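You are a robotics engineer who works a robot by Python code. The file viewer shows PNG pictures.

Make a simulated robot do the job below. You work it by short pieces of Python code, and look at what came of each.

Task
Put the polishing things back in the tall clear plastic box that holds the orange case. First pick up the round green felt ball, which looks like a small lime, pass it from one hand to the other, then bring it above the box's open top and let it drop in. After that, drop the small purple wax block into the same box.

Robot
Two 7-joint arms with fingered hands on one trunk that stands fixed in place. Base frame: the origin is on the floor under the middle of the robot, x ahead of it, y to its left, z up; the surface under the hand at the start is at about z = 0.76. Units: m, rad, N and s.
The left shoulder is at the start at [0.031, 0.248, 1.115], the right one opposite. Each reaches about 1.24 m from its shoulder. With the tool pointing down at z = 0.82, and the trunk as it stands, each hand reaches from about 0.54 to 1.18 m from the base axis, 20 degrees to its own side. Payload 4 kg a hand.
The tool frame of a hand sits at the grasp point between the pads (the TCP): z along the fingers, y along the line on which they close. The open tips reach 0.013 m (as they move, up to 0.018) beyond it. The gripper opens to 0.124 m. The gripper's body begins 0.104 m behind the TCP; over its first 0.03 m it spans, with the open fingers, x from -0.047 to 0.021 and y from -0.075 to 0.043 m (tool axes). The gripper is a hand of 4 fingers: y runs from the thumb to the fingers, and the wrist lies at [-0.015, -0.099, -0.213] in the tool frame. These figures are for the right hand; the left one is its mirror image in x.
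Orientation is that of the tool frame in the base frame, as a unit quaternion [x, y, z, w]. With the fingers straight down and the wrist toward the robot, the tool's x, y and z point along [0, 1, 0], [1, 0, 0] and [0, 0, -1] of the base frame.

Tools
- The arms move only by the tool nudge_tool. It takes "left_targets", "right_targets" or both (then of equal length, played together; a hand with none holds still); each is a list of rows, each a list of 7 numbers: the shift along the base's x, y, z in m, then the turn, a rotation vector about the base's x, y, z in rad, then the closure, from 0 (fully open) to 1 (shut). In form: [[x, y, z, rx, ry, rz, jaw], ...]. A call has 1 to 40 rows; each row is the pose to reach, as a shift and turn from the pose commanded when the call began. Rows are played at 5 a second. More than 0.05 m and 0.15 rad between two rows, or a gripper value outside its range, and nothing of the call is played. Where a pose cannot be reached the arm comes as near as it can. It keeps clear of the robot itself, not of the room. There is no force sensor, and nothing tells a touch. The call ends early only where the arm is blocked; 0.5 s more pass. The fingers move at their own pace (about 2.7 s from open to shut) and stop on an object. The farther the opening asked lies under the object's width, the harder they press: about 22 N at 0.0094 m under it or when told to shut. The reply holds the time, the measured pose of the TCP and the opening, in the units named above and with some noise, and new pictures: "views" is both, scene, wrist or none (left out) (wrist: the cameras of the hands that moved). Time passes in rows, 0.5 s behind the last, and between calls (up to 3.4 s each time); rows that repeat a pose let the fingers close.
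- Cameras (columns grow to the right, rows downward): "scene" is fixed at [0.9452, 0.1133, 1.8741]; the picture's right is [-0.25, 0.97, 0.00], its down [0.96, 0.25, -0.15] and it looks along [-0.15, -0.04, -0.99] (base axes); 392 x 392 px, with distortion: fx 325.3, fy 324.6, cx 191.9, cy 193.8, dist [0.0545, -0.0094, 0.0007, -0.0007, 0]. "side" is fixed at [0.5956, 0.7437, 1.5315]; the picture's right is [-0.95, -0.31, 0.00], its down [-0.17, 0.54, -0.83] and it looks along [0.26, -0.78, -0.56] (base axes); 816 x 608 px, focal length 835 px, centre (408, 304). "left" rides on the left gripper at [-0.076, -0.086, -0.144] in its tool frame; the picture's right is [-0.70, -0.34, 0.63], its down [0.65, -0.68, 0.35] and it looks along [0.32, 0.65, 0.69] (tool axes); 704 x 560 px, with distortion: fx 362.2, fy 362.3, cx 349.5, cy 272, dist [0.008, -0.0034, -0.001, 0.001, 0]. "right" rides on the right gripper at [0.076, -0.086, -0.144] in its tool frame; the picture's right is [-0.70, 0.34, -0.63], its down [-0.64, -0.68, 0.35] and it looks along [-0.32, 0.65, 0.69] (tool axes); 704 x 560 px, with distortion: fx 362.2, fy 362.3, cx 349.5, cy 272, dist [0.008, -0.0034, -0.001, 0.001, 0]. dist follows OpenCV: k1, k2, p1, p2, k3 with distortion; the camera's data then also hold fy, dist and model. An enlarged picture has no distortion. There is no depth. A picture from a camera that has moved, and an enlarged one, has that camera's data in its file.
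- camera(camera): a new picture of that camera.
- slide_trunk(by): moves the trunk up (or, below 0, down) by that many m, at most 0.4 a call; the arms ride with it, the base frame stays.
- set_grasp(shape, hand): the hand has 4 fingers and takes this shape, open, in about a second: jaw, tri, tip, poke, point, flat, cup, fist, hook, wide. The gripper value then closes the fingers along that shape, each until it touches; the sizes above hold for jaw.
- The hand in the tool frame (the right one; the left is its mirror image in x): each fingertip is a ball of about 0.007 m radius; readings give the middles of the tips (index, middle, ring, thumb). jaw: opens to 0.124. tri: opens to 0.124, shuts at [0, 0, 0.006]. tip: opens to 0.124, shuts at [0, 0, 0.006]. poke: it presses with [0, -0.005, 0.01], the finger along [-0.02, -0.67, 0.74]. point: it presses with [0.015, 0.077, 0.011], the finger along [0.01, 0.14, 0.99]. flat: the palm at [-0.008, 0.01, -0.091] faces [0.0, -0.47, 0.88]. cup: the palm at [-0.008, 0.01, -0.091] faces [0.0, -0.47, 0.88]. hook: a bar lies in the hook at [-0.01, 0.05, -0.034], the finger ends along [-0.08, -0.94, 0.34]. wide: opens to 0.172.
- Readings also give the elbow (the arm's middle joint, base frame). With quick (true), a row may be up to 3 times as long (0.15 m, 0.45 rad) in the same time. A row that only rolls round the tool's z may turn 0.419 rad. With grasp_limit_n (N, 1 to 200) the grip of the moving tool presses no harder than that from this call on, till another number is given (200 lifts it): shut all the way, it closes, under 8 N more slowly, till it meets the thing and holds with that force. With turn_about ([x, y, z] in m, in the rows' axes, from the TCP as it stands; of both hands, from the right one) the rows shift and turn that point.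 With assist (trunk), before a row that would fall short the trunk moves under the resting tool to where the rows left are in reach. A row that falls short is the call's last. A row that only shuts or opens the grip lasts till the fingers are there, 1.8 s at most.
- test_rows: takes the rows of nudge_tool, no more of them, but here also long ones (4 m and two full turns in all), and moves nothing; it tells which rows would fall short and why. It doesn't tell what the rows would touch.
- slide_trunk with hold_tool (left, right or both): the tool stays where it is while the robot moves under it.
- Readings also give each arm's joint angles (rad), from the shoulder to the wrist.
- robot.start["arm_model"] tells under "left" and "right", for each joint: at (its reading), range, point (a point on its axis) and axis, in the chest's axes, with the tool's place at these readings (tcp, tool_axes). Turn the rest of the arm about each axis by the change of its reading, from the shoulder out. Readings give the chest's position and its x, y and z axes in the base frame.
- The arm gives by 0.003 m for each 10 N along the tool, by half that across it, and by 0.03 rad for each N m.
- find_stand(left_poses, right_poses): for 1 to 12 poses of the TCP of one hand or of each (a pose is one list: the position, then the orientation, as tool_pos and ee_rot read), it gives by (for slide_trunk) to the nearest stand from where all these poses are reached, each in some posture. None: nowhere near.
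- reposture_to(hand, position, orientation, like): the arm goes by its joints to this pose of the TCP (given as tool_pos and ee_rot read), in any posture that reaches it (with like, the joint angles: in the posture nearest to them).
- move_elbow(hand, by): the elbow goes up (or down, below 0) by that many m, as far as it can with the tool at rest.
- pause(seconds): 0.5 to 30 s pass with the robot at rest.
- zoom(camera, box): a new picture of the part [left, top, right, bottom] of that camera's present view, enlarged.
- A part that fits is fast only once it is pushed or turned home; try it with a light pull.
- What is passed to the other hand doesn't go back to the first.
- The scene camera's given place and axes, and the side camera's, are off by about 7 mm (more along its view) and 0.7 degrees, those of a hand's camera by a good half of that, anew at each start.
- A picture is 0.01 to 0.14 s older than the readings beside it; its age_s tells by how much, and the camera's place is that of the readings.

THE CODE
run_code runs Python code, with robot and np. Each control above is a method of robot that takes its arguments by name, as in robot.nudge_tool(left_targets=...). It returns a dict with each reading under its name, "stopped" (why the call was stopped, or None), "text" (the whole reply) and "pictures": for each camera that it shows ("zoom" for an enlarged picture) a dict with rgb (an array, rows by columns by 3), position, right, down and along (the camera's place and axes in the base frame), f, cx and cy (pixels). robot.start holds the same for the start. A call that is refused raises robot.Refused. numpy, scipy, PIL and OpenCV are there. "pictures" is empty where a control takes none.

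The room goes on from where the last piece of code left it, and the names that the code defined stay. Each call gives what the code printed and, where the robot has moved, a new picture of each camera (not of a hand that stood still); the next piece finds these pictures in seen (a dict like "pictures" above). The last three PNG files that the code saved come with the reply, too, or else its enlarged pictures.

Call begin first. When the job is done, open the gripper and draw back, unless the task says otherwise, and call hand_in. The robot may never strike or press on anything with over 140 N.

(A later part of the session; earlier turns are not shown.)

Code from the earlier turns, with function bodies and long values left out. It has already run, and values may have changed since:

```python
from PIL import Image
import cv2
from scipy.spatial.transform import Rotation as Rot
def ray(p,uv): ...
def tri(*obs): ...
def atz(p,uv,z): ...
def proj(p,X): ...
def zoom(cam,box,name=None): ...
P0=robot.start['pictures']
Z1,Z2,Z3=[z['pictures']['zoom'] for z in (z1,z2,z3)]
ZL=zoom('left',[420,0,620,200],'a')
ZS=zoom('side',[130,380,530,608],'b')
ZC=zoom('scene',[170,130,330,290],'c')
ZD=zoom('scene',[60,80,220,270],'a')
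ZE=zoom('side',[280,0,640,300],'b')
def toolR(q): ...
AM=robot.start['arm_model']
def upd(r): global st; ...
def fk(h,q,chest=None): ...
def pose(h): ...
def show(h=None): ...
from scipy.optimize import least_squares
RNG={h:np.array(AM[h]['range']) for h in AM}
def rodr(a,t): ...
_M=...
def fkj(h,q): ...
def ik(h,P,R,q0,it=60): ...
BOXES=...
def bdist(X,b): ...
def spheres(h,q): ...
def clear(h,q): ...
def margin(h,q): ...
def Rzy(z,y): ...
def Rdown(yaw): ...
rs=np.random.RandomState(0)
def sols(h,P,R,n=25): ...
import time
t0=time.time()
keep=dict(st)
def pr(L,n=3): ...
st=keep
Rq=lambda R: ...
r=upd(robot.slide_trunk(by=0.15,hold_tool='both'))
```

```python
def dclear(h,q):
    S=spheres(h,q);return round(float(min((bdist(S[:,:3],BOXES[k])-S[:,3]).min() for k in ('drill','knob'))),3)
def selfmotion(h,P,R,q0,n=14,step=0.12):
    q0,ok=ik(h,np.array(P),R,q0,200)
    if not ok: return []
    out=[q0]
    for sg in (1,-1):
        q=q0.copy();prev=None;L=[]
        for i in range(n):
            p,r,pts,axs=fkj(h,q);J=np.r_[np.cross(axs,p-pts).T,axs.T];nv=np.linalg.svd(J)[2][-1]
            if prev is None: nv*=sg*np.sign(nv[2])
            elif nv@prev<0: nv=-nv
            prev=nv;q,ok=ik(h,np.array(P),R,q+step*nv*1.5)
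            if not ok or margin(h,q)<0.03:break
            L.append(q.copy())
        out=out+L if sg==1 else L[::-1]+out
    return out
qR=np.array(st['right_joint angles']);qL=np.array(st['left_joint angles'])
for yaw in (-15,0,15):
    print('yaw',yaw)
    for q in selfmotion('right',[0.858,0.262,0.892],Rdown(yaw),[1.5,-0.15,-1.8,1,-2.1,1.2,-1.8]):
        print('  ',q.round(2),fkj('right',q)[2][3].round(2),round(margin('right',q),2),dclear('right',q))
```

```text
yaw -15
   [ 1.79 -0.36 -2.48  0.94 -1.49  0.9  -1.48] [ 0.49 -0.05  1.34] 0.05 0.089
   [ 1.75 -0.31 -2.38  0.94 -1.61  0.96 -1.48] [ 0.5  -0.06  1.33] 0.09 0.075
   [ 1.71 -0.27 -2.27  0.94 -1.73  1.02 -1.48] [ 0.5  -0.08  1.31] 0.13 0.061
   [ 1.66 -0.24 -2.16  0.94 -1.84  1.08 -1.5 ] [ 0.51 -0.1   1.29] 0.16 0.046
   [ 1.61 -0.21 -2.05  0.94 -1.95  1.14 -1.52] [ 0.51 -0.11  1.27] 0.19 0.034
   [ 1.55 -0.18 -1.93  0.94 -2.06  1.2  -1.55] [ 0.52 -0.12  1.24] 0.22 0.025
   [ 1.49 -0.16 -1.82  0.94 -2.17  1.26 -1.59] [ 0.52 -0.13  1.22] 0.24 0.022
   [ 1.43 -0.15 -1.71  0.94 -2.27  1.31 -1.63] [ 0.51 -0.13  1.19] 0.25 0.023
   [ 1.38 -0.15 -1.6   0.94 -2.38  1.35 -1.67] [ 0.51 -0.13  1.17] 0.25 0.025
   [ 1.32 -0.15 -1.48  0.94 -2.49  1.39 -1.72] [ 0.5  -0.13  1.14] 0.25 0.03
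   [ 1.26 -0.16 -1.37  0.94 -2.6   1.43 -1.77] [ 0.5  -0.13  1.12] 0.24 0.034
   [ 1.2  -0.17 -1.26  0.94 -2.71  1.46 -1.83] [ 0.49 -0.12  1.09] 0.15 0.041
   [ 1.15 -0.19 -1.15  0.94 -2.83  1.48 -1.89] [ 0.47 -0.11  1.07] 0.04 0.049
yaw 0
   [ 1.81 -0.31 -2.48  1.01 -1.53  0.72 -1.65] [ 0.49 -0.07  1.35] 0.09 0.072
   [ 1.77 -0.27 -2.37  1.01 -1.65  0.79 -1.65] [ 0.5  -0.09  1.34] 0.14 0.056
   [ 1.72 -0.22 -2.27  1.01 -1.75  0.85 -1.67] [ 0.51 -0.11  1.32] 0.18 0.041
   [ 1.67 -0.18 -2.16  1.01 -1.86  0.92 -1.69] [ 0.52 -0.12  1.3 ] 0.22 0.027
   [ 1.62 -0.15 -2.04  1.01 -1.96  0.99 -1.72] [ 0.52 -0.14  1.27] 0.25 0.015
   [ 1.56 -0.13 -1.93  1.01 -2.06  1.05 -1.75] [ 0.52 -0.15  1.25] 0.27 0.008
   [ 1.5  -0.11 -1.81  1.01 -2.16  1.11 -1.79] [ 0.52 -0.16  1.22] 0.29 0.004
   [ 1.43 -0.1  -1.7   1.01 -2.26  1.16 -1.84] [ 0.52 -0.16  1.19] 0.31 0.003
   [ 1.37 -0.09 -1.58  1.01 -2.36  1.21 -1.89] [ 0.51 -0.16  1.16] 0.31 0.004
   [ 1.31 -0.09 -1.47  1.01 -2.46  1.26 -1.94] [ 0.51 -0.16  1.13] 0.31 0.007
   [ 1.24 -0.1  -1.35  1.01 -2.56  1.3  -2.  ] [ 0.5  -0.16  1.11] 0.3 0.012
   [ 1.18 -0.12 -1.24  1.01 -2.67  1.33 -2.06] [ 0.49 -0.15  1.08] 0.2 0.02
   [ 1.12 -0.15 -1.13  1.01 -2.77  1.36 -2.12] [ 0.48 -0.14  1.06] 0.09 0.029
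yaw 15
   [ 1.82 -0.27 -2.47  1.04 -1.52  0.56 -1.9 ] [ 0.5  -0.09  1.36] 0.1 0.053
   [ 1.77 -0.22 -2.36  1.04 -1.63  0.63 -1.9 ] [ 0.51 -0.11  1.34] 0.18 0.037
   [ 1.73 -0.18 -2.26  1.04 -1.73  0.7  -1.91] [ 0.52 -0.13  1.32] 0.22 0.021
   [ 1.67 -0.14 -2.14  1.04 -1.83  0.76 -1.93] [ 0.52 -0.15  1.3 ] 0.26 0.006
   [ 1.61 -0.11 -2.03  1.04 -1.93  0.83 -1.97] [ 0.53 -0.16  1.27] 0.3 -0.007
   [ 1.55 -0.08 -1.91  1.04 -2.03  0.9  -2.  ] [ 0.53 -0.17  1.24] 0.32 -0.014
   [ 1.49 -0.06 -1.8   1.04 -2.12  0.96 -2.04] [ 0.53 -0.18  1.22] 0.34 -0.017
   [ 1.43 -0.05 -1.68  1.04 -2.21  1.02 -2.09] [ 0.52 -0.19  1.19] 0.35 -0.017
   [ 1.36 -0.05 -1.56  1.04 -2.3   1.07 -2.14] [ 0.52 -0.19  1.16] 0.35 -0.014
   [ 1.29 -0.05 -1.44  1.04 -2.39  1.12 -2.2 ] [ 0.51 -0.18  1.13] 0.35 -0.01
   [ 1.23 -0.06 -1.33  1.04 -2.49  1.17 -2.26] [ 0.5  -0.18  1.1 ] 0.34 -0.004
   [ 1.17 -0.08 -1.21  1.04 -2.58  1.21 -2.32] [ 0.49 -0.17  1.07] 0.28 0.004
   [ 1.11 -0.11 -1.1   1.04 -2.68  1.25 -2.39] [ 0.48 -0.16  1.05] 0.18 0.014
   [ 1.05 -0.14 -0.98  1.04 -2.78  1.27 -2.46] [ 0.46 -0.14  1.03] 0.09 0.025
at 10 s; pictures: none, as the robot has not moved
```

```python
from scipy.spatial.transform import Slerp
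def track(h,q,P1,R1,n=8):
    P0_,R0_,_,_=fkj(h,q);rv=Rot.from_matrix(R1@R0_.T).as_rotvec();m=9;c=9
    for u in np.linspace(0,1,n+1)[1:]:
        q,ok=ik(h,P0_+(np.array(P1)-P0_)*u,Rot.from_rotvec(rv*u).as_matrix()@R0_,q,25)
        if not ok: return None,-1,-1
        m=min(m,margin(h,q));c=min(c,clear(h,q)[0])
    return q,m,c
qpick,_=ik('right',np.array([0.858,0.262,1.02]),Rdown(-25),[1.66,-0.2,-2.0,0.94,-1.84,1.08,-1.4],200)
print(qpick.round(2))
def hand_over(az,el,roll,sg):
    a,e,r=np.radians([az,el,roll]);d=np.array([np.cos(a)*np.cos(e),np.sin(a)*np.cos(e),np.sin(e)])
    f=np.array([np.sin(a),-np.cos(a),0]);u=np.cross(f,d)
    y=f*np.cos(r)+u*np.sin(r);RR=Rzy(d,y);RL=Rzy(-d,sg*RR[:,0]);return RR,RL
res=[];t0=time.time()
for H in ([0.84,0.26,1.08],[0.80,0.24,1.15]):
  for az in (70,90):
    for el in (-25,0,20):
      for roll in (-90,-45,0,45):
        RR,_=hand_over(az,el,roll,1)
        q1,m1,c1=track('right',qpick,H,RR)
        if q1 is None: continue
        for sg in (1,-1):
            _,RL=hand_over(az,el,roll,sg)
            q2,m2,c2=track('left',qL,H,RL)
            if q2 is None: continue
            res.append((min(margin('right',q1),margin('left',q2)),H,az,el,roll,sg,m1,c1,m2,c2,q1,q2))
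res.sort(key=lambda a:-min(a[0]/4,a[7],a[9]))
for a in res[:14]: print(np.round(a[0],2),a[1:6],np.round(a[6:10],2),a[10].round(2),a[11].round(2))
print(time.time()-t0)
```

```text
[ 1.77 -0.22 -2.02  0.94 -1.79  1.31 -1.46]
0.09 ([0.8, 0.24, 1.15], 70, -25, 0, -1) [0.09 0.03 0.02 0.05] [ 1.7   0.3  -1.8   1.71 -2.77  0.83 -0.3 ] [ 0.94  0.51 -0.42  1.1   2.12 -1.87  1.85]
0.38 ([0.8, 0.24, 1.15], 90, -25, 0, -1) [ 0.28 -0.01  0.21  0.04] [ 1.59  0.36 -1.67  1.6  -2.48  0.43 -0.84] [ 0.77  0.58 -0.3   1.39  2.01 -1.52  2.03]
0.3 ([0.8, 0.24, 1.15], 70, 0, -45, 1) [ 0.28 -0.01  0.35 -0.01] [ 1.49  0.35 -1.58  1.7  -2.57  0.72  0.17] [ 0.73  0.4  -0.15  1.24  2.38 -1.3  -0.4 ]
0.75 ([0.8, 0.24, 1.15], 70, 0, -90, 1) [ 0.25 -0.02  0.38  0.03] [ 1.55  0.35 -1.57  1.57 -1.59  0.64 -0.01] [ 0.73  0.55 -0.25  1.4   2.02 -1.18  0.48]
0.63 ([0.8, 0.24, 1.15], 90, 0, -45, 1) [ 0.28 -0.03  0.33 -0.02] [ 1.49  0.38 -1.57  1.56 -1.89  0.42 -0.64] [ 0.57  0.41 -0.07  1.5   2.23 -0.93 -0.4 ]
0.6 ([0.8, 0.24, 1.15], 90, -25, -90, 1) [ 0.22  0.03  0.36 -0.03] [ 1.66  0.2  -1.57  1.28 -1.26  1.18 -0.54] [ 0.47  0.42 -0.08  1.61  2.03 -0.72  0.6 ]
0.62 ([0.8, 0.24, 1.15], 70, -25, -90, 1) [ 0.22  0.05  0.39 -0.03] [ 1.7   0.23 -1.62  1.42 -1.43  1.07 -0.04] [ 0.62  0.43 -0.15  1.39  2.24 -1.08  0.53]
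0.23 ([0.84, 0.26, 1.08], 70, 0, -45, 1) [ 0.23 -0.05  0.37 -0.04] [ 1.4   0.28 -1.58  1.54 -2.63  0.63  0.13] [ 0.79  0.38 -0.18  0.98  2.39 -1.43 -0.55]
0.68 ([0.84, 0.26, 1.08], 70, 0, -90, 1) [ 0.24 -0.05  0.39  0.  ] [ 1.46  0.28 -1.58  1.41 -1.55  0.6  -0.15] [ 0.76  0.51 -0.27  1.19  2.05 -1.25  0.31]
0.71 ([0.8, 0.24, 1.15], 90, 0, -90, 1) [ 0.24 -0.05  0.36  0.04] [ 1.46  0.31 -1.43  1.37 -1.15  0.87 -0.71] [ 0.58  0.6  -0.21  1.65  1.75 -0.82  0.73]
0.56 ([0.84, 0.26, 1.08], 70, -25, -90, 1) [ 0.21 -0.    0.4  -0.06] [ 1.61  0.15 -1.65  1.27 -1.46  1.03 -0.13] [ 0.67  0.4  -0.16  1.15  2.28 -1.2   0.37]
0.29 ([0.84, 0.26, 1.08], 70, -25, -45, 1) [ 0.24  0.02  0.29 -0.06] [ 1.68  0.18 -1.79  1.47 -2.08  0.85 -0.19] [ 0.7   0.24 -0.02  0.98  2.57 -1.36 -0.46]
0.7 ([0.84, 0.26, 1.08], 70, 20, -90, 1) [ 0.27 -0.06  0.38  0.04] [ 1.28  0.3  -1.46  1.41 -1.44  0.29 -0.43] [ 0.83  0.58 -0.36  1.26  1.84 -1.27  0.28]
0.52 ([0.84, 0.26, 1.08], 90, -25, -90, 1) [ 0.21 -0.02  0.38 -0.06] [ 1.58  0.12 -1.59  1.11 -1.28  1.15 -0.64] [ 0.5   0.37 -0.07  1.41  2.13 -0.82  0.39]
4.832016229629517
at 10 s; pictures: none, as the robot has not moved
```

```python
JAW={'left':0.7,'right':0.0}
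def rows_to(h,P=None,R=None,jaw=None,step=0.025,rstep=0.09,n=None):
    p0,R0=pose(h);dp=np.zeros(3) if P is None else np.array(P)-p0
    rv=np.zeros(3) if R is None else Rot.from_matrix(R@R0.T).as_rotvec()
    j=JAW[h] if jaw is None else jaw
    n=n or max(1,int(np.ceil(max(np.linalg.norm(dp)/step,np.linalg.norm(rv)/rstep))))
    return [list(map(float,np.r_[dp*u,rv*u,j])) for u in np.linspace(0,1,n+1)[1:]]
def go(h,P=None,R=None,jaw=None,step=0.025,rstep=0.09,test=False,**kw):
    rows=rows_to(h,P,R,jaw,step,rstep)
    if test:
        print(robot.test_rows(**{h+'_targets':rows})['text']);return
    r=upd(robot.nudge_tool(**{h+'_targets':rows},**kw))
    if jaw is not None: JAW[h]=jaw
    rep(h);return r
def rep(h):
    q=np.array(st[h+'_joint angles'])
    print(h,st[h+'_tool_pos'],st[h+'_ee_rot'],'w',st[h+'_grip_width'],'q',q,'elb',st[h+'_elbow'],'drill clr',dclear(h,q),clear(h,q)[1],float(clear(h,q)[0]),'chest z',st['chest position'][2])
go('left',[0.57,0.49,1.12],jaw=0.4)
r=upd(robot.set_grasp(shape='tri',hand='right'))
go('right',jaw=0.4)
go('right',[0.82,0.02,1.31],Rdown(-10),test=True)
go('right',[0.82,0.02,1.31],Rdown(-10))
go('right',[0.85,0.24,1.24],Rdown(-25),test=True)
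```

```text
left [0.5682, 0.49, 1.1218] [0.708, 0.707, -0.001, 0.001] w 0.0721 q [ 0.621  1.482 -0.412  2.189  1.227 -1.267  0.688] elb [0.0754, 0.7668, 1.2381] drill clr 0.463 sledfront 0.239 chest z 1.2687
right [0.8156, -0.1685, 1.315] [0.707, 0.707, -0.001, 0.0] w 0.0746 q [ 1.682  0.642 -1.194  1.602 -1.997  1.611 -2.272] elb [0.4443, -0.5335, 1.329] drill clr 0.148 knob 0.148 chest z 1.2672
every row is in reach
right fingertips at the last pose, as now bent (base frame): [[0.864, 0.02, 1.305], [0.861, 0.003, 1.305], [0.805, -0.003, 1.376], [0.774, 0.027, 1.305]]
right [0.8189, 0.018, 1.3107] [0.766, 0.643, 0.001, 0.004] w 0.0749 q [ 1.738  0.335 -1.285  1.471 -2.089  1.717 -1.953] elb [0.5051, -0.3867, 1.3625] drill clr 0.152 knob 0.152 chest z 1.2675
every row is in reach
right fingertips at the last pose, as now bent (base frame): [[0.894, 0.231, 1.234], [0.886, 0.214, 1.234], [0.831, 0.223, 1.305], [0.808, 0.261, 1.235]]
at 17 s; pictures: scene, right, left, side
```

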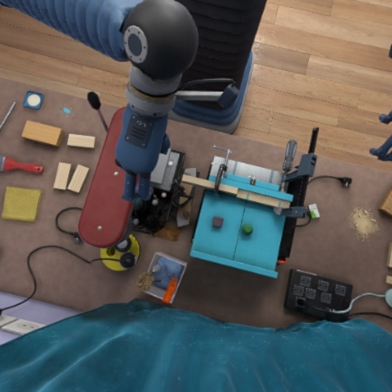

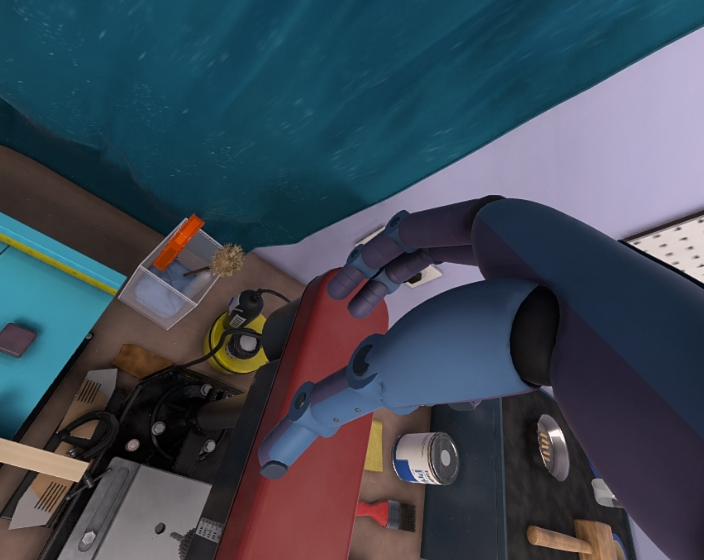

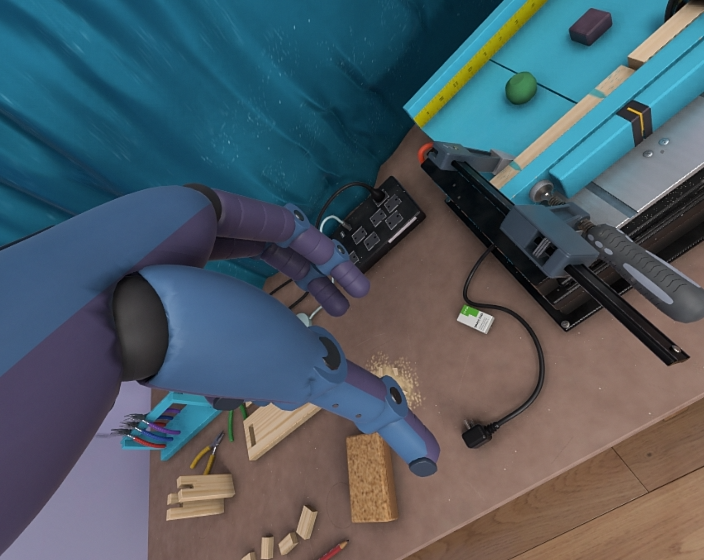

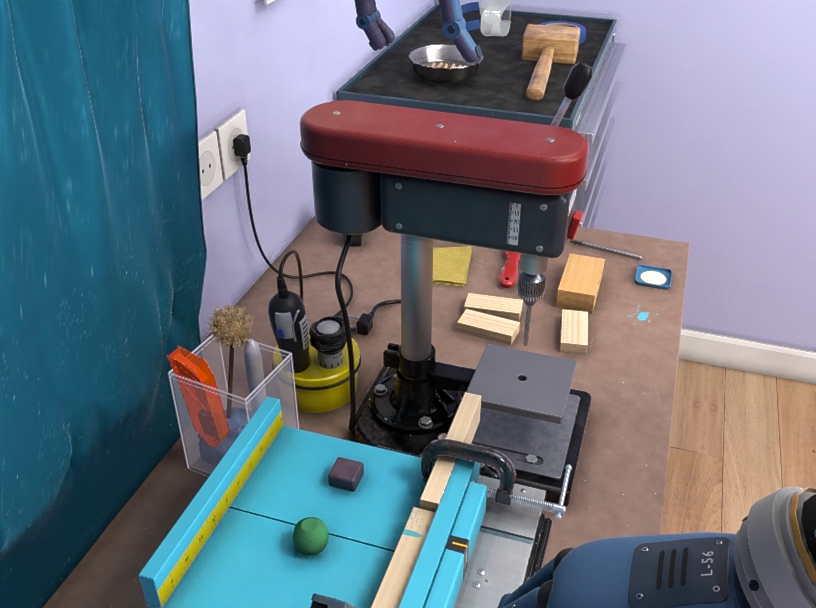

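```python
VIEWS=[]
def snap(cam,name=None):
    p=robot.camera(camera=cam)['pictures'][cam]
    p=dict(p)
    if cam in('left','right'): p['tool']=pose(cam)
    if name: Image.fromarray(p['rgb']).save(name+'.png')
    return p
go('right',[0.85,0.22,1.26],Rdown(-22))
VR1=snap('right','a')
go('right',[0.85,0.25,1.13],Rdown(-25))
VR2=snap('right')
```

```text
right [0.8509, 0.2232, 1.2615] [0.829, 0.56, 0.002, -0.004] w 0.0749 q [ 1.778 -0.068 -1.447  1.044 -2.096  1.684 -1.721] elb [0.5138, -0.176, 1.3833] drill clr 0.141 knob 0.141 chest z 1.2746
right [0.8499, 0.2482, 1.1267] [0.843, 0.538, 0.0, -0.002] w 0.0749 q [ 1.686 -0.106 -1.593  1.049 -2.105  1.595 -1.564] elb [0.5199, -0.1567, 1.3318] drill clr 0.1 knob 0.1 chest z 1.2745
at 21 s; pictures: scene, right, side, a.png
```

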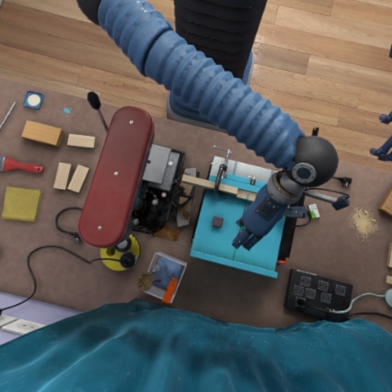

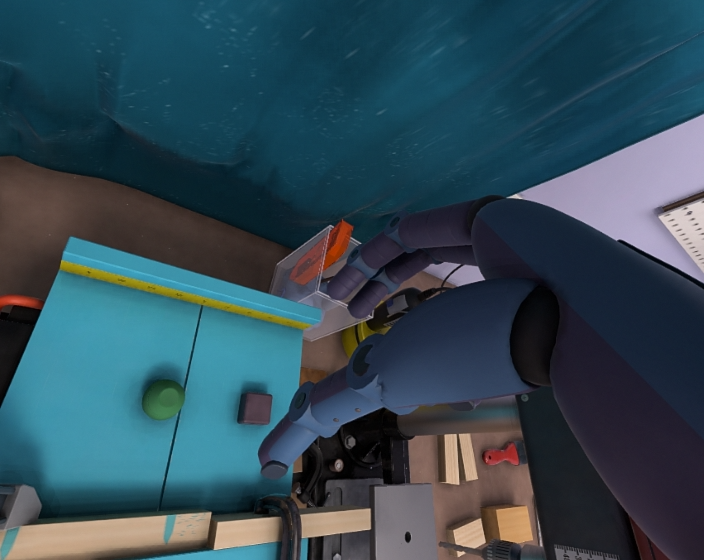

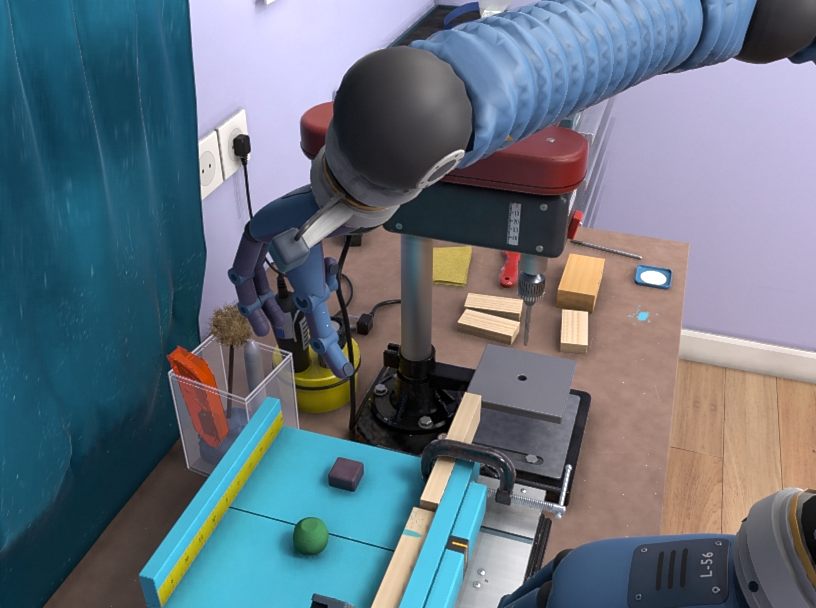

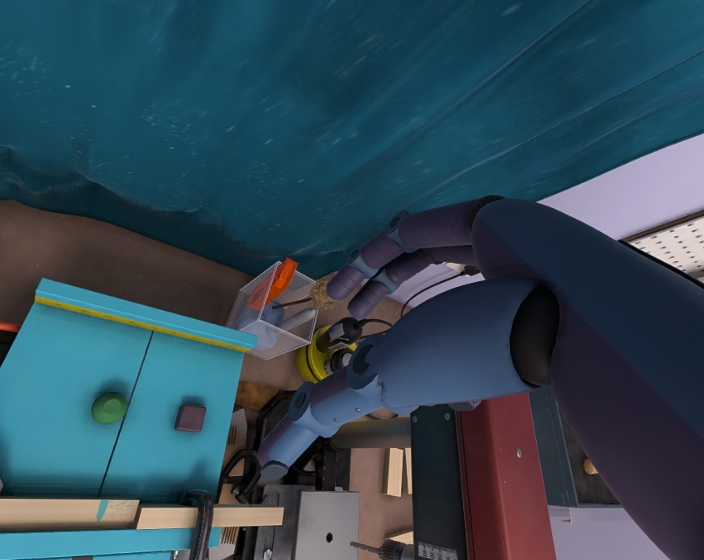

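```python
go('right',[0.855,0.26,1.06],Rdown(-25))
r=upd(robot.move_elbow(hand='right',by=0.04));rep('right')
go('right',[0.857,0.262,1.0],Rdown(-25))
VR3=snap('right');VL1=snap('left');VS1=snap('side')
def green(p,near=None):
    hsv=cv2.cvtColor(np.ascontiguousarray(p['rgb']),cv2.COLOR_RGB2HSV)
    m=((hsv[...,0]>45)&(hsv[...,0]<82)&(hsv[...,1]>70)&(hsv[...,2]>15)).astype(np.uint8)
    m=cv2.morphologyEx(m,cv2.MORPH_OPEN,np.ones((3,3),np.uint8))
    cs,_=cv2.findContours(m,cv2.RETR_EXTERNAL,cv2.CHAIN_APPROX_NONE)
    c=max(cs,key=cv2.contourArea);return c[:,0,:].astype(float)
def cone(p,pts):
    D=np.array([ray(p,u)[1] for u in pts[::max(1,len(pts)//120)]])
    w=np.linalg.lstsq(D,np.ones(len(D)),rcond=None)[0];n=np.linalg.norm(w)
    return np.array(p['position']),w/n,np.arccos(1/n)
def trirays(L):
    A=np.zeros((3,3));b=np.zeros(3)
    for o,d,*_ in L: M=np.eye(3)-np.outer(d,d);A+=M;b+=M@o
    X=np.linalg.solve(A,b);return X,[round(float(np.linalg.norm(np.cross(X-o,d))),4) for o,d,*_ in L]
CR=[cone(p,green(p)) for p in (VR1,VR2,VR3)];CL=[cone(p,green(p)) for p in (P0['left'],VL1,ZL)];CS=[cone(p,green(p)) for p in (Z2,Z1)]
for nm,L in (('R',CR),('R+L',CR+CL),('all',CR+CL+CS)):
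    X,e=trirays(L);print(nm,X.round(4),e,[round(float(np.linalg.norm(X-o)*np.sin(a)),4) for o,d,a in L])
```

```text
right [0.8543, 0.2607, 1.0607] [0.843, 0.538, -0.002, 0.003] w 0.0749 q [ 1.625 -0.141 -1.644  1.007 -2.138  1.541 -1.538] elb [0.5189, -0.1409, 1.2943] drill clr 0.075 drill 0.075 chest z 1.2745
right [0.8544, 0.2598, 1.0614] [0.844, 0.537, -0.002, 0.003] w 0.0749 q [ 1.709 -0.154 -1.789  1.005 -1.986  1.464 -1.497] elb [0.5192, -0.1352, 1.3332] drill clr 0.099 drill 0.099 chest z 1.2727
right [0.8554, 0.2625, 1.0005] [0.843, 0.538, -0.001, -0.001] w 0.0749 q [ 1.541 -0.15  -1.649  0.981 -2.204  1.499 -1.522] elb [0.5186, -0.1333, 1.258] drill clr 0.043 drill 0.043 chest z 1.2784
R [0.8463 0.2671 0.9053] [0.0005, 0.0006, 0.0011] [0.0159, 0.0162, 0.0165]
R+L [0.8458 0.2663 0.91  ] [0.0015, 0.002, 0.0027, 0.0016, 0.003, 0.0013] [0.0158, 0.016, 0.0163, 0.016, 0.016, 0.017]
all [0.8512 0.2641 0.9012] [0.0048, 0.0043, 0.0055, 0.003, 0.0043, 0.0025, 0.0037, 0.0113] [0.0161, 0.0164, 0.0169, 0.0164, 0.0163, 0.0173, 0.0168, 0.0153]
at 24 s; pictures: scene, right, side
```

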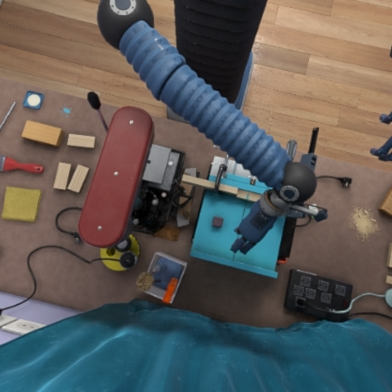

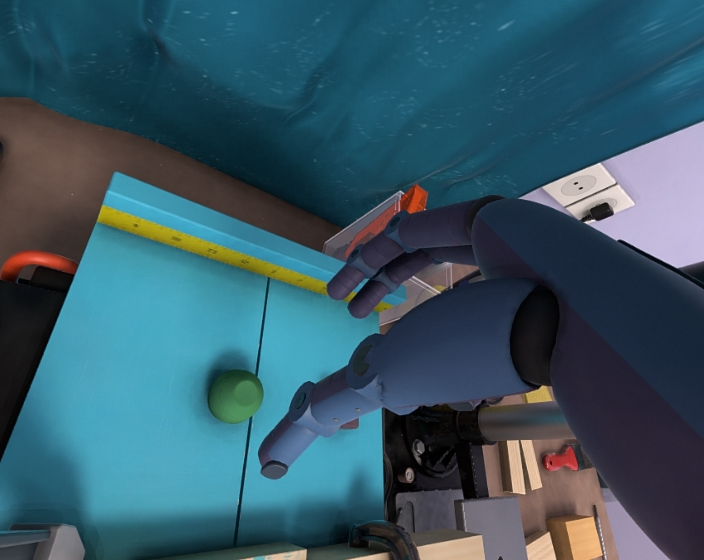

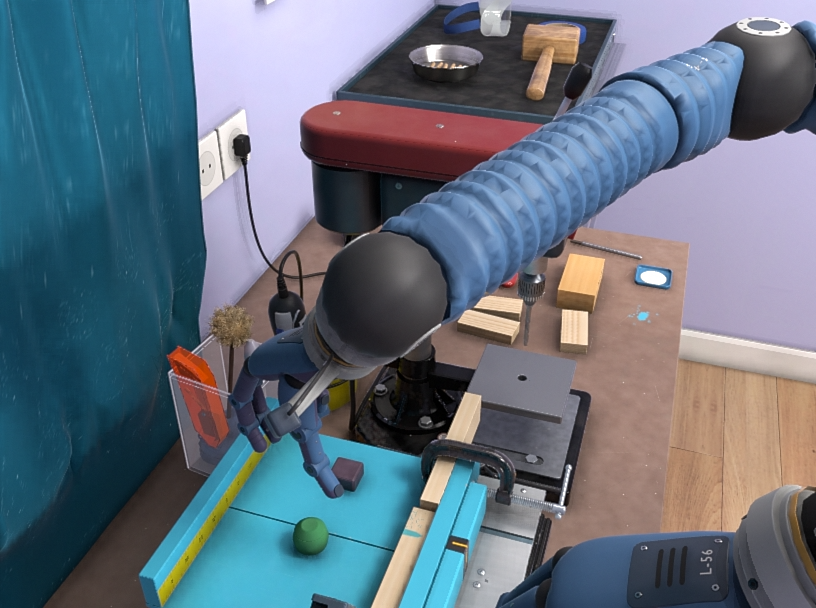

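```python
def tips(h):
    p,R=pose(h);return np.array([p+R@np.array(t) for t in st[h+'_fingertips']])
def overlay(p,spheres_,name,col=(255,255,0)):
    im=np.ascontiguousarray(p['rgb']).copy()
    for X,r in spheres_:
        v=np.array(X)-p['position'];D=np.linalg.norm(v);v=v/D
        a=np.cross(v,[0,0,1.]);a/=np.linalg.norm(a);b=np.cross(v,a)
        pts=np.array([proj(p,np.array(X)+r*(a*np.cos(t)+b*np.sin(t))) for t in np.linspace(0,6.283,40)])
        cv2.polylines(im,[np.int32(pts*8)],True,col,1,cv2.LINE_AA,3)
        c=proj(p,X);cv2.circle(im,(int(c[0]),int(c[1])),2,col,-1)
    Image.fromarray(im).save(name+'.png')
T=tips('right')
Za=zoom('right',[180,240,480,490]);overlay(Za,[(t,0.007) for t in T],'a')
Zb=zoom('side',[200,380,440,570]);overlay(Zb,[(t,0.007) for t in T],'b')
Zc=zoom('scene',[200,190,280,270]);overlay(Zc,[(t,0.007) for t in T],'c')
for z in (Za,Zb,Zc): print([proj(z,t).tolist() for t in T])
print(st['right_fingertips'])
```

```text
[[372.3, 100.5], [419.7, 144.5], [659.1, 319.7], [238.3, 464.4]]
[[213.0, 196.2], [262.5, 165.0], [411.1, 33.8], [449.2, 335.5]]
[[228.0, 246.1], [203.3, 224.4], [266.3, 119.3], [315.4, 108.6]]
[[0.009, 0.0441, 0.0055], [-0.0087, 0.0434, 0.0051], [-0.0238, -0.0105, -0.0661], [0.0001, -0.0457, 0.0048]]
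at 24 s; pictures: a.png, b.png, c.png
```

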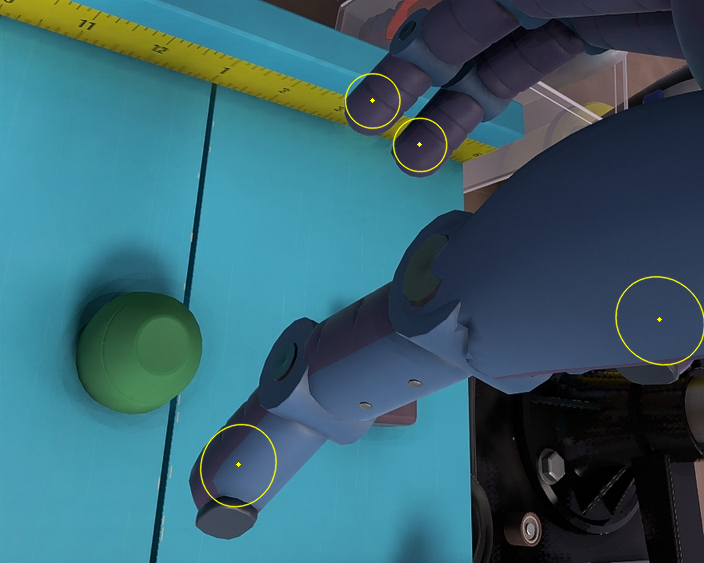

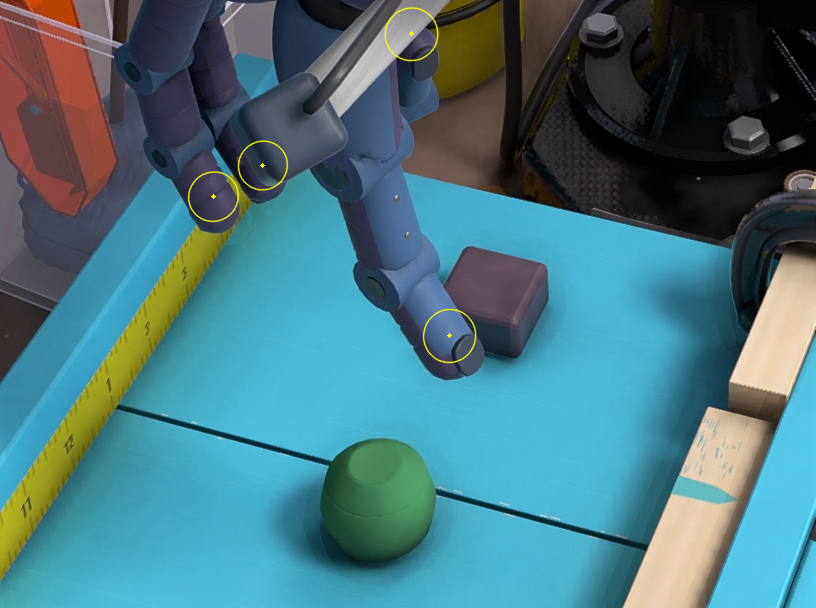

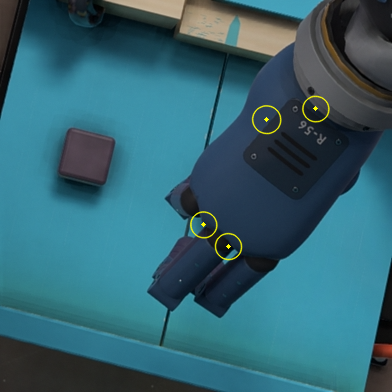

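```python
Zd=zoom('left',[470,0,690,175],'a')
Ze=zoom('right',[60,140,420,430],'b')
Tl=tips('left')
Zf=zoom('left',[260,220,500,490]);overlay(Zf,[(t,0.007) for t in Tl],'c');print([proj(Zf,t).tolist() for t in Tl])
```

```text
[[299.5, 135.9], [258.5, 173.8], [32.3, 335.7], [425.4, 458.6]]
at 24 s; pictures: a.png, b.png, c.png
```

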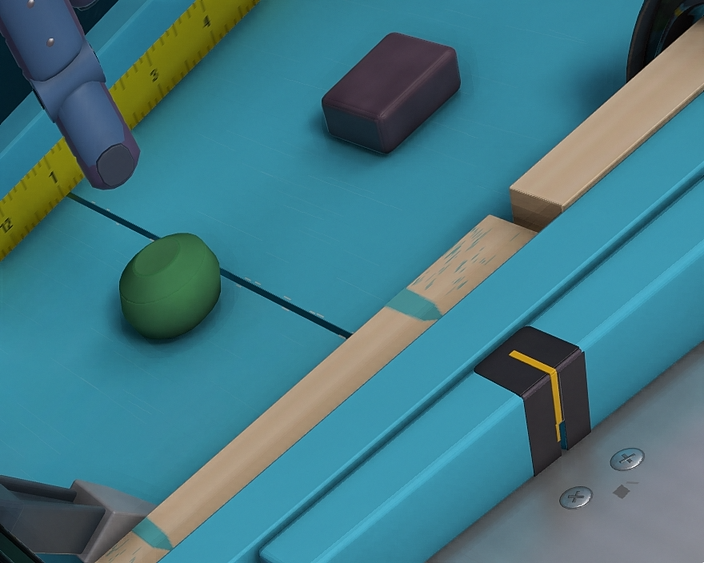

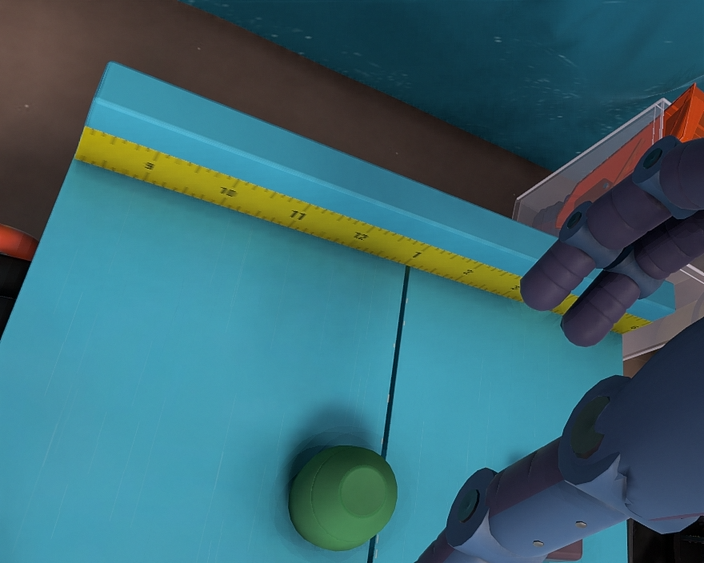

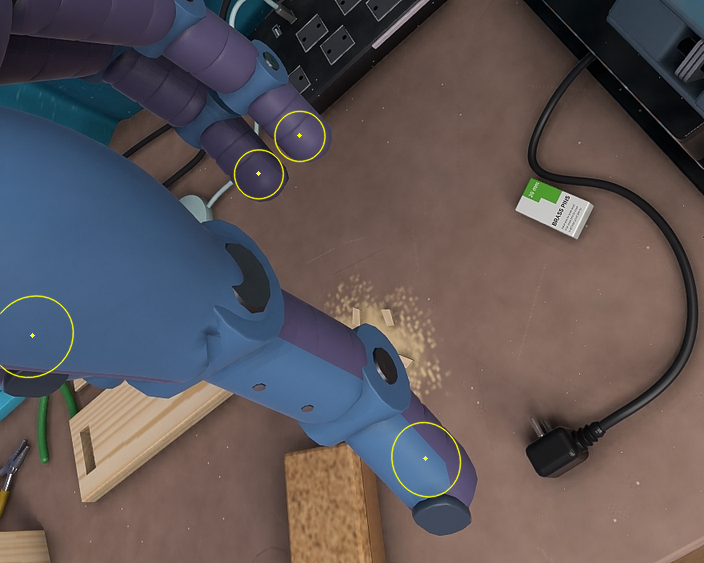

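```python
OBS={} # name -> list of (cam,pic,uv,sigma_px)
def ob(n,cam,p,uv,s=2.0): OBS.setdefault(n,[]).append((cam,p,np.array(uv,float),s))
ob('kerf','right',Za,(213,85));ob('kerf','right',VR2,(202,305),1.2);ob('kerf','right',VR1,(153,331),1.2)
ob('kerf','side',Zb,(118,407));ob('kerf','left',Zd,(69,195));ob('kerf','left',ZL,(143,329))
ob('w1','left',Zd,(491,215));ob('w1','left',ZL,(451,413));ob('w1','side',Zb,(707,408));ob('w1','right',VR2,(211,513),1.2);ob('w1','right',VR1,(139,500),1.2);ob('w1','scene',Zc,(175,32),3)
ob('w2','left',Zd,(511,188));ob('w2','left',ZL,(461,400));ob('w2','side',Zb,(730,383));ob('w2','right',VR2,(214,519),1.2);ob('w2','right',VR1,(141,507),1.2)
ob('blk','left',Zd,(390,80),3);ob('blk','left',ZL,(389,265),3);ob('blk','side',Zb,(499,283),3);ob('blk','scene',Zc,(86,155));ob('blk','right',VR2,(258,408),1.2);ob('blk','right',VR1,(192,418),1.2)
ob('fc','right',Ze,(111,62));ob('fc','right',VR2,(70,237),1.2);ob('fc','right',VR1,(42,279),1.2);ob('fc','side',ZS,(19,543));ob('fc','scene',ZC,(263,361));ob('fc','left',P0['left'],(363,160),1.2)
ob('s_mid','scene',ZD,(146,193),1.5);ob('s_mid','side',ZE,(367,256));ob('s_mid','right',P0['right'],(209,195),1.2);ob('s_mid','right',VR1,(519,453),1.2)
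ob('s_back','scene',ZD,(112,306),1.5);ob('s_back','side',ZE,(158,230));ob('s_back','right',P0['right'],(314,98),1.2)
ob('s_front','scene',ZD,(178,87),1.5);ob('s_front','side',ZE,(591,284))
ob('boxA','scene',Z3,(316,143),3);ob('boxA','side',Z2,(360,243));ob('boxA','left',ZL,(288,52),3)
ob('boxB','scene',Z3,(231,351),3);ob('boxB','side',Z2,(204,187));ob('boxB','right',Ze,(664,99),3)
ob('boxC','scene',Z3,(142,74),3);ob('boxC','side',Z2,(451,150))
for cam,p in (('right',VR1),('right',VR2),('right',Za),('left',ZL),('left',Zd),('side',Zb),('scene',Z1)):
    o,d,a=cone(p,green(p));ob('ball',cam,p,proj(p,o+d),max(1,p['f']*0.002))
FIX={'ri':T[0],'rm':T[1],'li':Tl[0],'lm':Tl[1]}
ob('ri','right',Za,(373,105));ob('rm','right',Za,(421,148));ob('ri','side',Zb,(215,206),3);ob('li','left',Zf,(302,138));ob('lm','left',Zf,(261,176))
ob('rthumb','side',Zb,(468,355),3);ob('rthumb','left',Zd,(114,165),3);ob('rthumb','right',Za,(227,518),3)
CAMS=['right','left','side','scene']
def corr(p,x):
    A=np.c_[p['right'],p['down'],p['along']];A2=A@Rot.from_rotvec(x[3:]).as_matrix()
    q=dict(p);q['position']=np.array(p['position'])+A@x[:3];q['right'],q['down'],q['along']=A2.T;return q
def projf(p,X):
    v=np.array(X,float)-p['position'];c=np.array([v@p['right'],v@p['down'],v@p['along']]);x,y=c[0]/c[2],c[1]/c[2]
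    if p.get('dist') is not None:
        k1,k2,p1,p2,k3=p['dist'];r2=x*x+y*y;s=1+k1*r2+k2*r2**2+k3*r2**3
        x,y=x*s+2*p1*x*y+p2*(r2+2*x*x),y*s+p1*(r2+2*y*y)+2*p2*x*y
    return np.array([p['f']*x+p['cx'],p.get('fy',p['f'])*y+p['cy']])
def BA(verbose=True):
    global CAL,PTS
    names=[n for n in OBS if n not in FIX]
    x0=np.r_[np.zeros(24),np.concatenate([tri(*[(p,uv) for c,p,uv,s in OBS[n]])[0] for n in names])]
    sig=np.r_[[.0025,.0025,.003,.005,.005,.005]*2,[.005,.005,.009,.008,.008,.008]*2]
    def f(x):
        r=[x[:24]/sig]
        for n in OBS:
            X=FIX[n] if n in FIX else x[24+3*names.index(n):][:3]
            for c,p,uv,s in OBS[n]:
                i=CAMS.index(c);r.append((projf(corr(p,x[6*i:6*i+6]),X)-uv)/s)
        return np.concatenate(r)
    so=least_squares(f,x0,loss='soft_l1',x_scale=0.005)
    CAL={c:so.x[6*i:6*i+6] for i,c in enumerate(CAMS)};PTS={n:so.x[24+3*i:27+3*i] for i,n in enumerate(names)}
    cov=np.sqrt(np.diag(np.linalg.inv(so.jac.T@so.jac)))
    if verbose:
        print('rms',np.sqrt(np.mean(so.fun**2)).round(2))
        for c in CAMS: print(c,CAL[c].round(4))
        for i,n in enumerate(names): print(n,PTS[n].round(4),cov[24+3*i:27+3*i].round(4),[np.round(projf(corr(p,CAL[c]),PTS[n])-uv,0).tolist() for c,p,uv,s in OBS[n]])
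BA();print(T[3])
```

```text
rms 0.7
right [ 0.0005 -0.0014 -0.0005 -0.0007 -0.0036 -0.0053]
left [-0.0012 -0.0008  0.0076 -0.0043  0.003  -0.0009]
side [ 0.0007 -0.0029 -0.0032  0.0028 -0.002  -0.01  ]
scene [ 0.0017 -0.0003  0.0029  0.0147  0.0107  0.001 ]
kerf [0.944  0.2496 0.8927] [0.0014 0.0013 0.0022] [[1.0, -3.0], [-1.0, 1.0], [-0.0, -0.0], [1.0, 1.0], [-1.0, -1.0], [2.0, 1.0]]
w1 [0.7609 0.2142 0.9213] [0.001  0.0013 0.0018] [[-1.0, -0.0], [2.0, 2.0], [1.0, -1.0], [-0.0, -1.0], [-0.0, -0.0], [3.0, -0.0]]
w2 [0.7552 0.2122 0.9318] [0.0011 0.0013 0.0018] [[-2.0, 1.0], [2.0, 0.0], [-1.0, -0.0], [3.0, 3.0], [0.0, 0.0]]
blk [0.8457 0.1781 0.9098] [0.0012 0.0014 0.0022] [[-1.0, -6.0], [2.0, 0.0], [-6.0, 3.0], [-0.0, -0.0], [-0.0, 1.0], [0.0, 0.0]]
fc [0.9597 0.3731 0.9302] [0.0014 0.0011 0.0021] [[-1.0, -2.0], [0.0, 1.0], [1.0, -1.0], [1.0, -1.0], [-2.0, 0.0], [0.0, 2.0]]
s_mid [ 0.828  -0.0746  1.1887] [0.0012 0.0009 0.0015] [[-0.0, 0.0], [2.0, 0.0], [0.0, -0.0], [-1.0, -0.0]]
s_back [ 0.9487 -0.0741  1.1886] [0.0015 0.0011 0.0016] [[0.0, 0.0], [-0.0, -2.0], [-1.0, 0.0]]
s_front [ 0.709  -0.0736  1.1902] [0.0017 0.0023 0.0022] [[0.0, 0.0], [0.0, -0.0]]
boxA [0.99   0.1209 0.9151] [0.0016 0.0017 0.0028] [[0.0, -0.0], [-0.0, 2.0], [0.0, -5.0]]
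boxB [1.0993 0.1044 0.9151] [0.0019 0.002  0.0024] [[-0.0, -1.0], [-0.0, 0.0], [0.0, -1.0]]
boxC [0.9788 0.0254 0.915 ] [0.0017 0.0022 0.0028] [[0.0, 0.0], [0.0, -0.0]]
ball [0.8455 0.2685 0.9086] [0.0009 0.0011 0.0019] [[-0.0, 0.0], [-0.0, 1.0], [1.0, -1.0], [2.0, 1.0], [-1.0, -0.0], [1.0, -0.0], [0.0, -0.0]]
rthumb [0.806  0.2854 1.0003] [0.0009 0.0011 0.0016] [[1.0, -1.0], [-0.0, 1.0], [0.0, -0.0]]
[0.81397988 0.28184087 0.99582617]
at 24 s; pictures: none, as the robot has not moved
```

```python
BOXES['drill']=([0.66,-0.125,0.76],[1.0,-0.028,1.192]);BOXES['sled']=([0.8,0.1,0.7],[0.97,0.42,0.895]);BOXES['fence']=([0.94,0.11,0.7],[0.97,0.38,0.932]);BOXES['sledfront']=([0.52,-0.03,0.7],[0.77,0.48,0.955])
BALL=PTS['ball'].copy()
def C(p,cam): return corr(p,CAL[cam])
go('right',[BALL[0],BALL[1],0.955],Rdown(-32),step=0.012)
Za2=zoom('right',[180,240,480,490]);Zb2=zoom('side',[200,420,440,600]);Zd2=zoom('left',[430,0,650,175])
T=tips('right')
for z,c,n in ((Za2,'right','a'),(Zb2,'side','b'),(Zd2,'left','c')):
    overlay(C(z,c),[(t,0.007) for t in T[[0,1,3]]]+[(BALL,0.0162)],n)
```

```text
right [0.846, 0.2661, 0.9546] [0.874, 0.485, 0.0, -0.001] w 0.0749 q [ 1.494 -0.188 -1.681  0.935 -2.22   1.534 -1.4  ] elb [0.5163, -0.1146, 1.2344] drill clr 0.035 drill 0.035 chest z 1.2782
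at 25 s; pictures: scene, right, side, a.png, b.png, c.png
```

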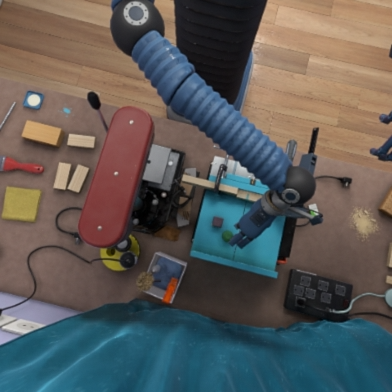

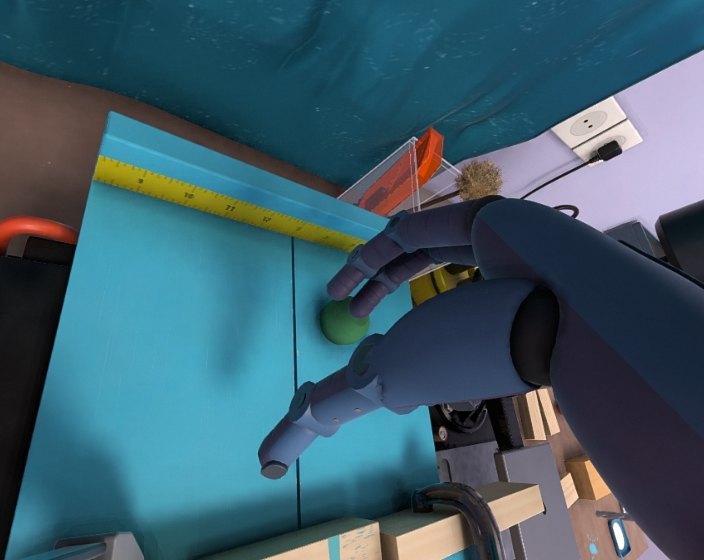

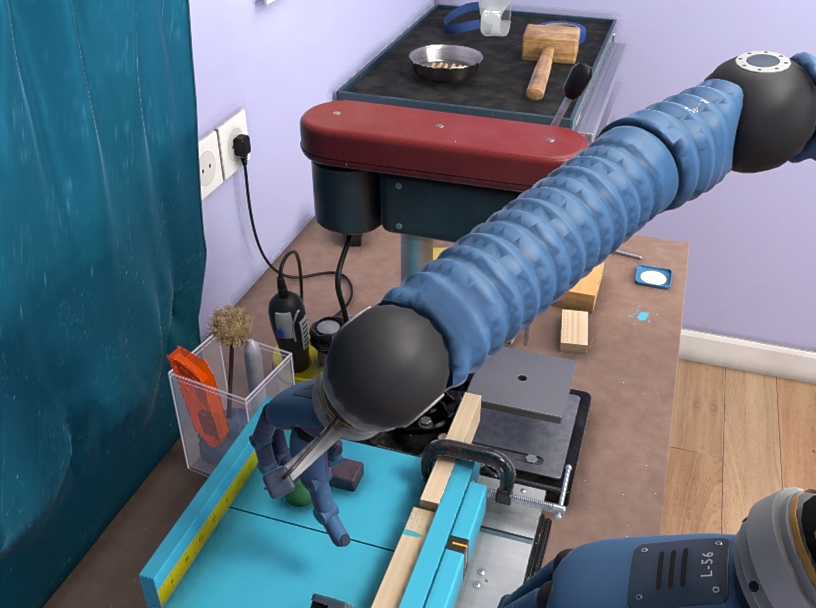

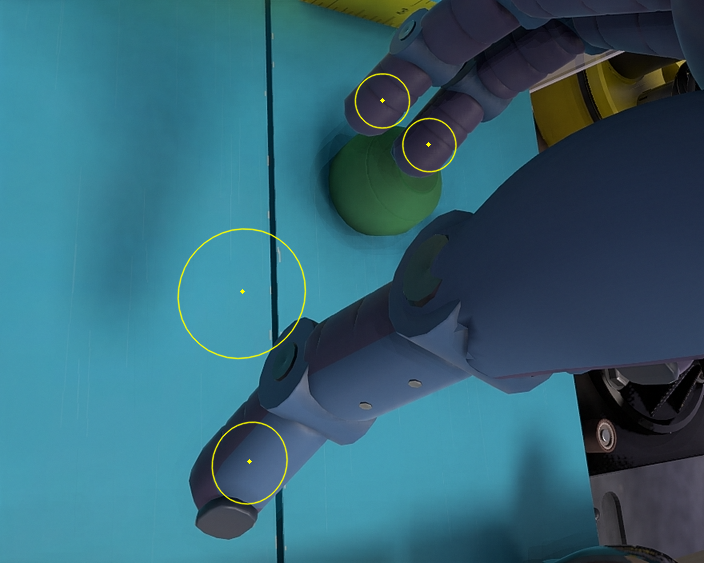

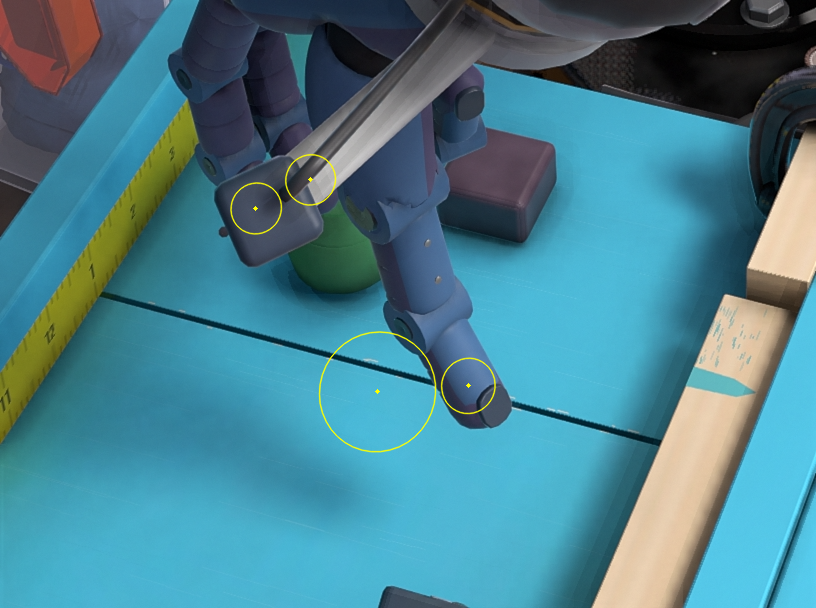

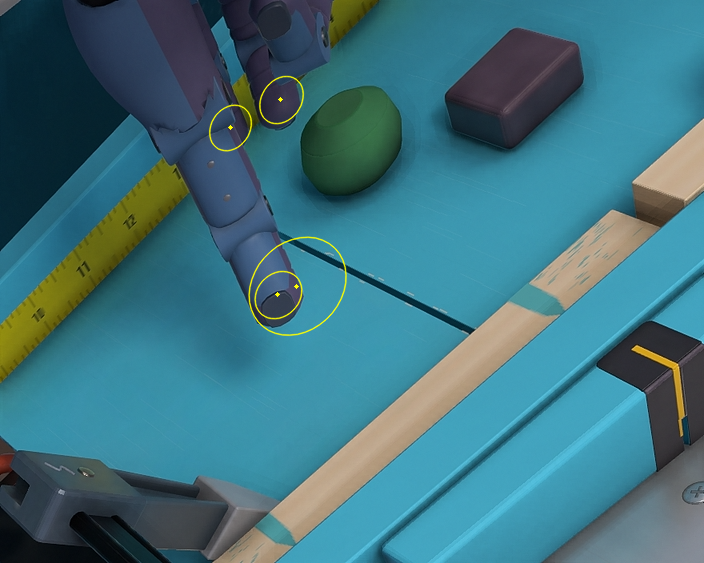

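```python
o,d,a=cone(C(Zd2,'left'),green(Zd2));print('before',o+d*(0.9086-o[2])/d[2])
go('right',[0.85,0.262,0.99],Rdown(-32),step=0.012)
upd(robot.pause(seconds=2))
Za3=zoom('right',[180,240,480,490],'a');Zb3=zoom('side',[200,420,440,600],'b');Zd3=zoom('left',[450,0,670,175],'c')
L=[cone(C(z,c),green(z)) for z,c in ((Za3,'right'),(Zb3,'side'),(Zd3,'left'))]
for o,d,a in L: X=o+d*(0.9086-o[2])/d[2];print(X.round(4),np.linalg.norm(X-o)*np.sin(a))
print(trirays(L))
```

```text
before [0.88223515 0.21668721 0.9086    ]
right [0.8507, 0.2638, 0.9885] [0.877, 0.481, 0.0, -0.002] w 0.0749 q [ 1.534 -0.182 -1.663  0.942 -2.196  1.562 -1.414] elb [0.5142, -0.1183, 1.2536] drill clr 0.043 drill 0.043 chest z 1.2783
[0.8837 0.2162 0.9086] 0.016984121620183597
[0.8817 0.2168 0.9086] 0.015876619990523085
[0.8831 0.2151 0.9086] 0.01685764028588308
(array([0.8833654 , 0.21526934, 0.90754496]), [0.0007, 0.0011, 0.0008])
at 28 s; pictures: scene, right, side, a.png, b.png, c.png
```

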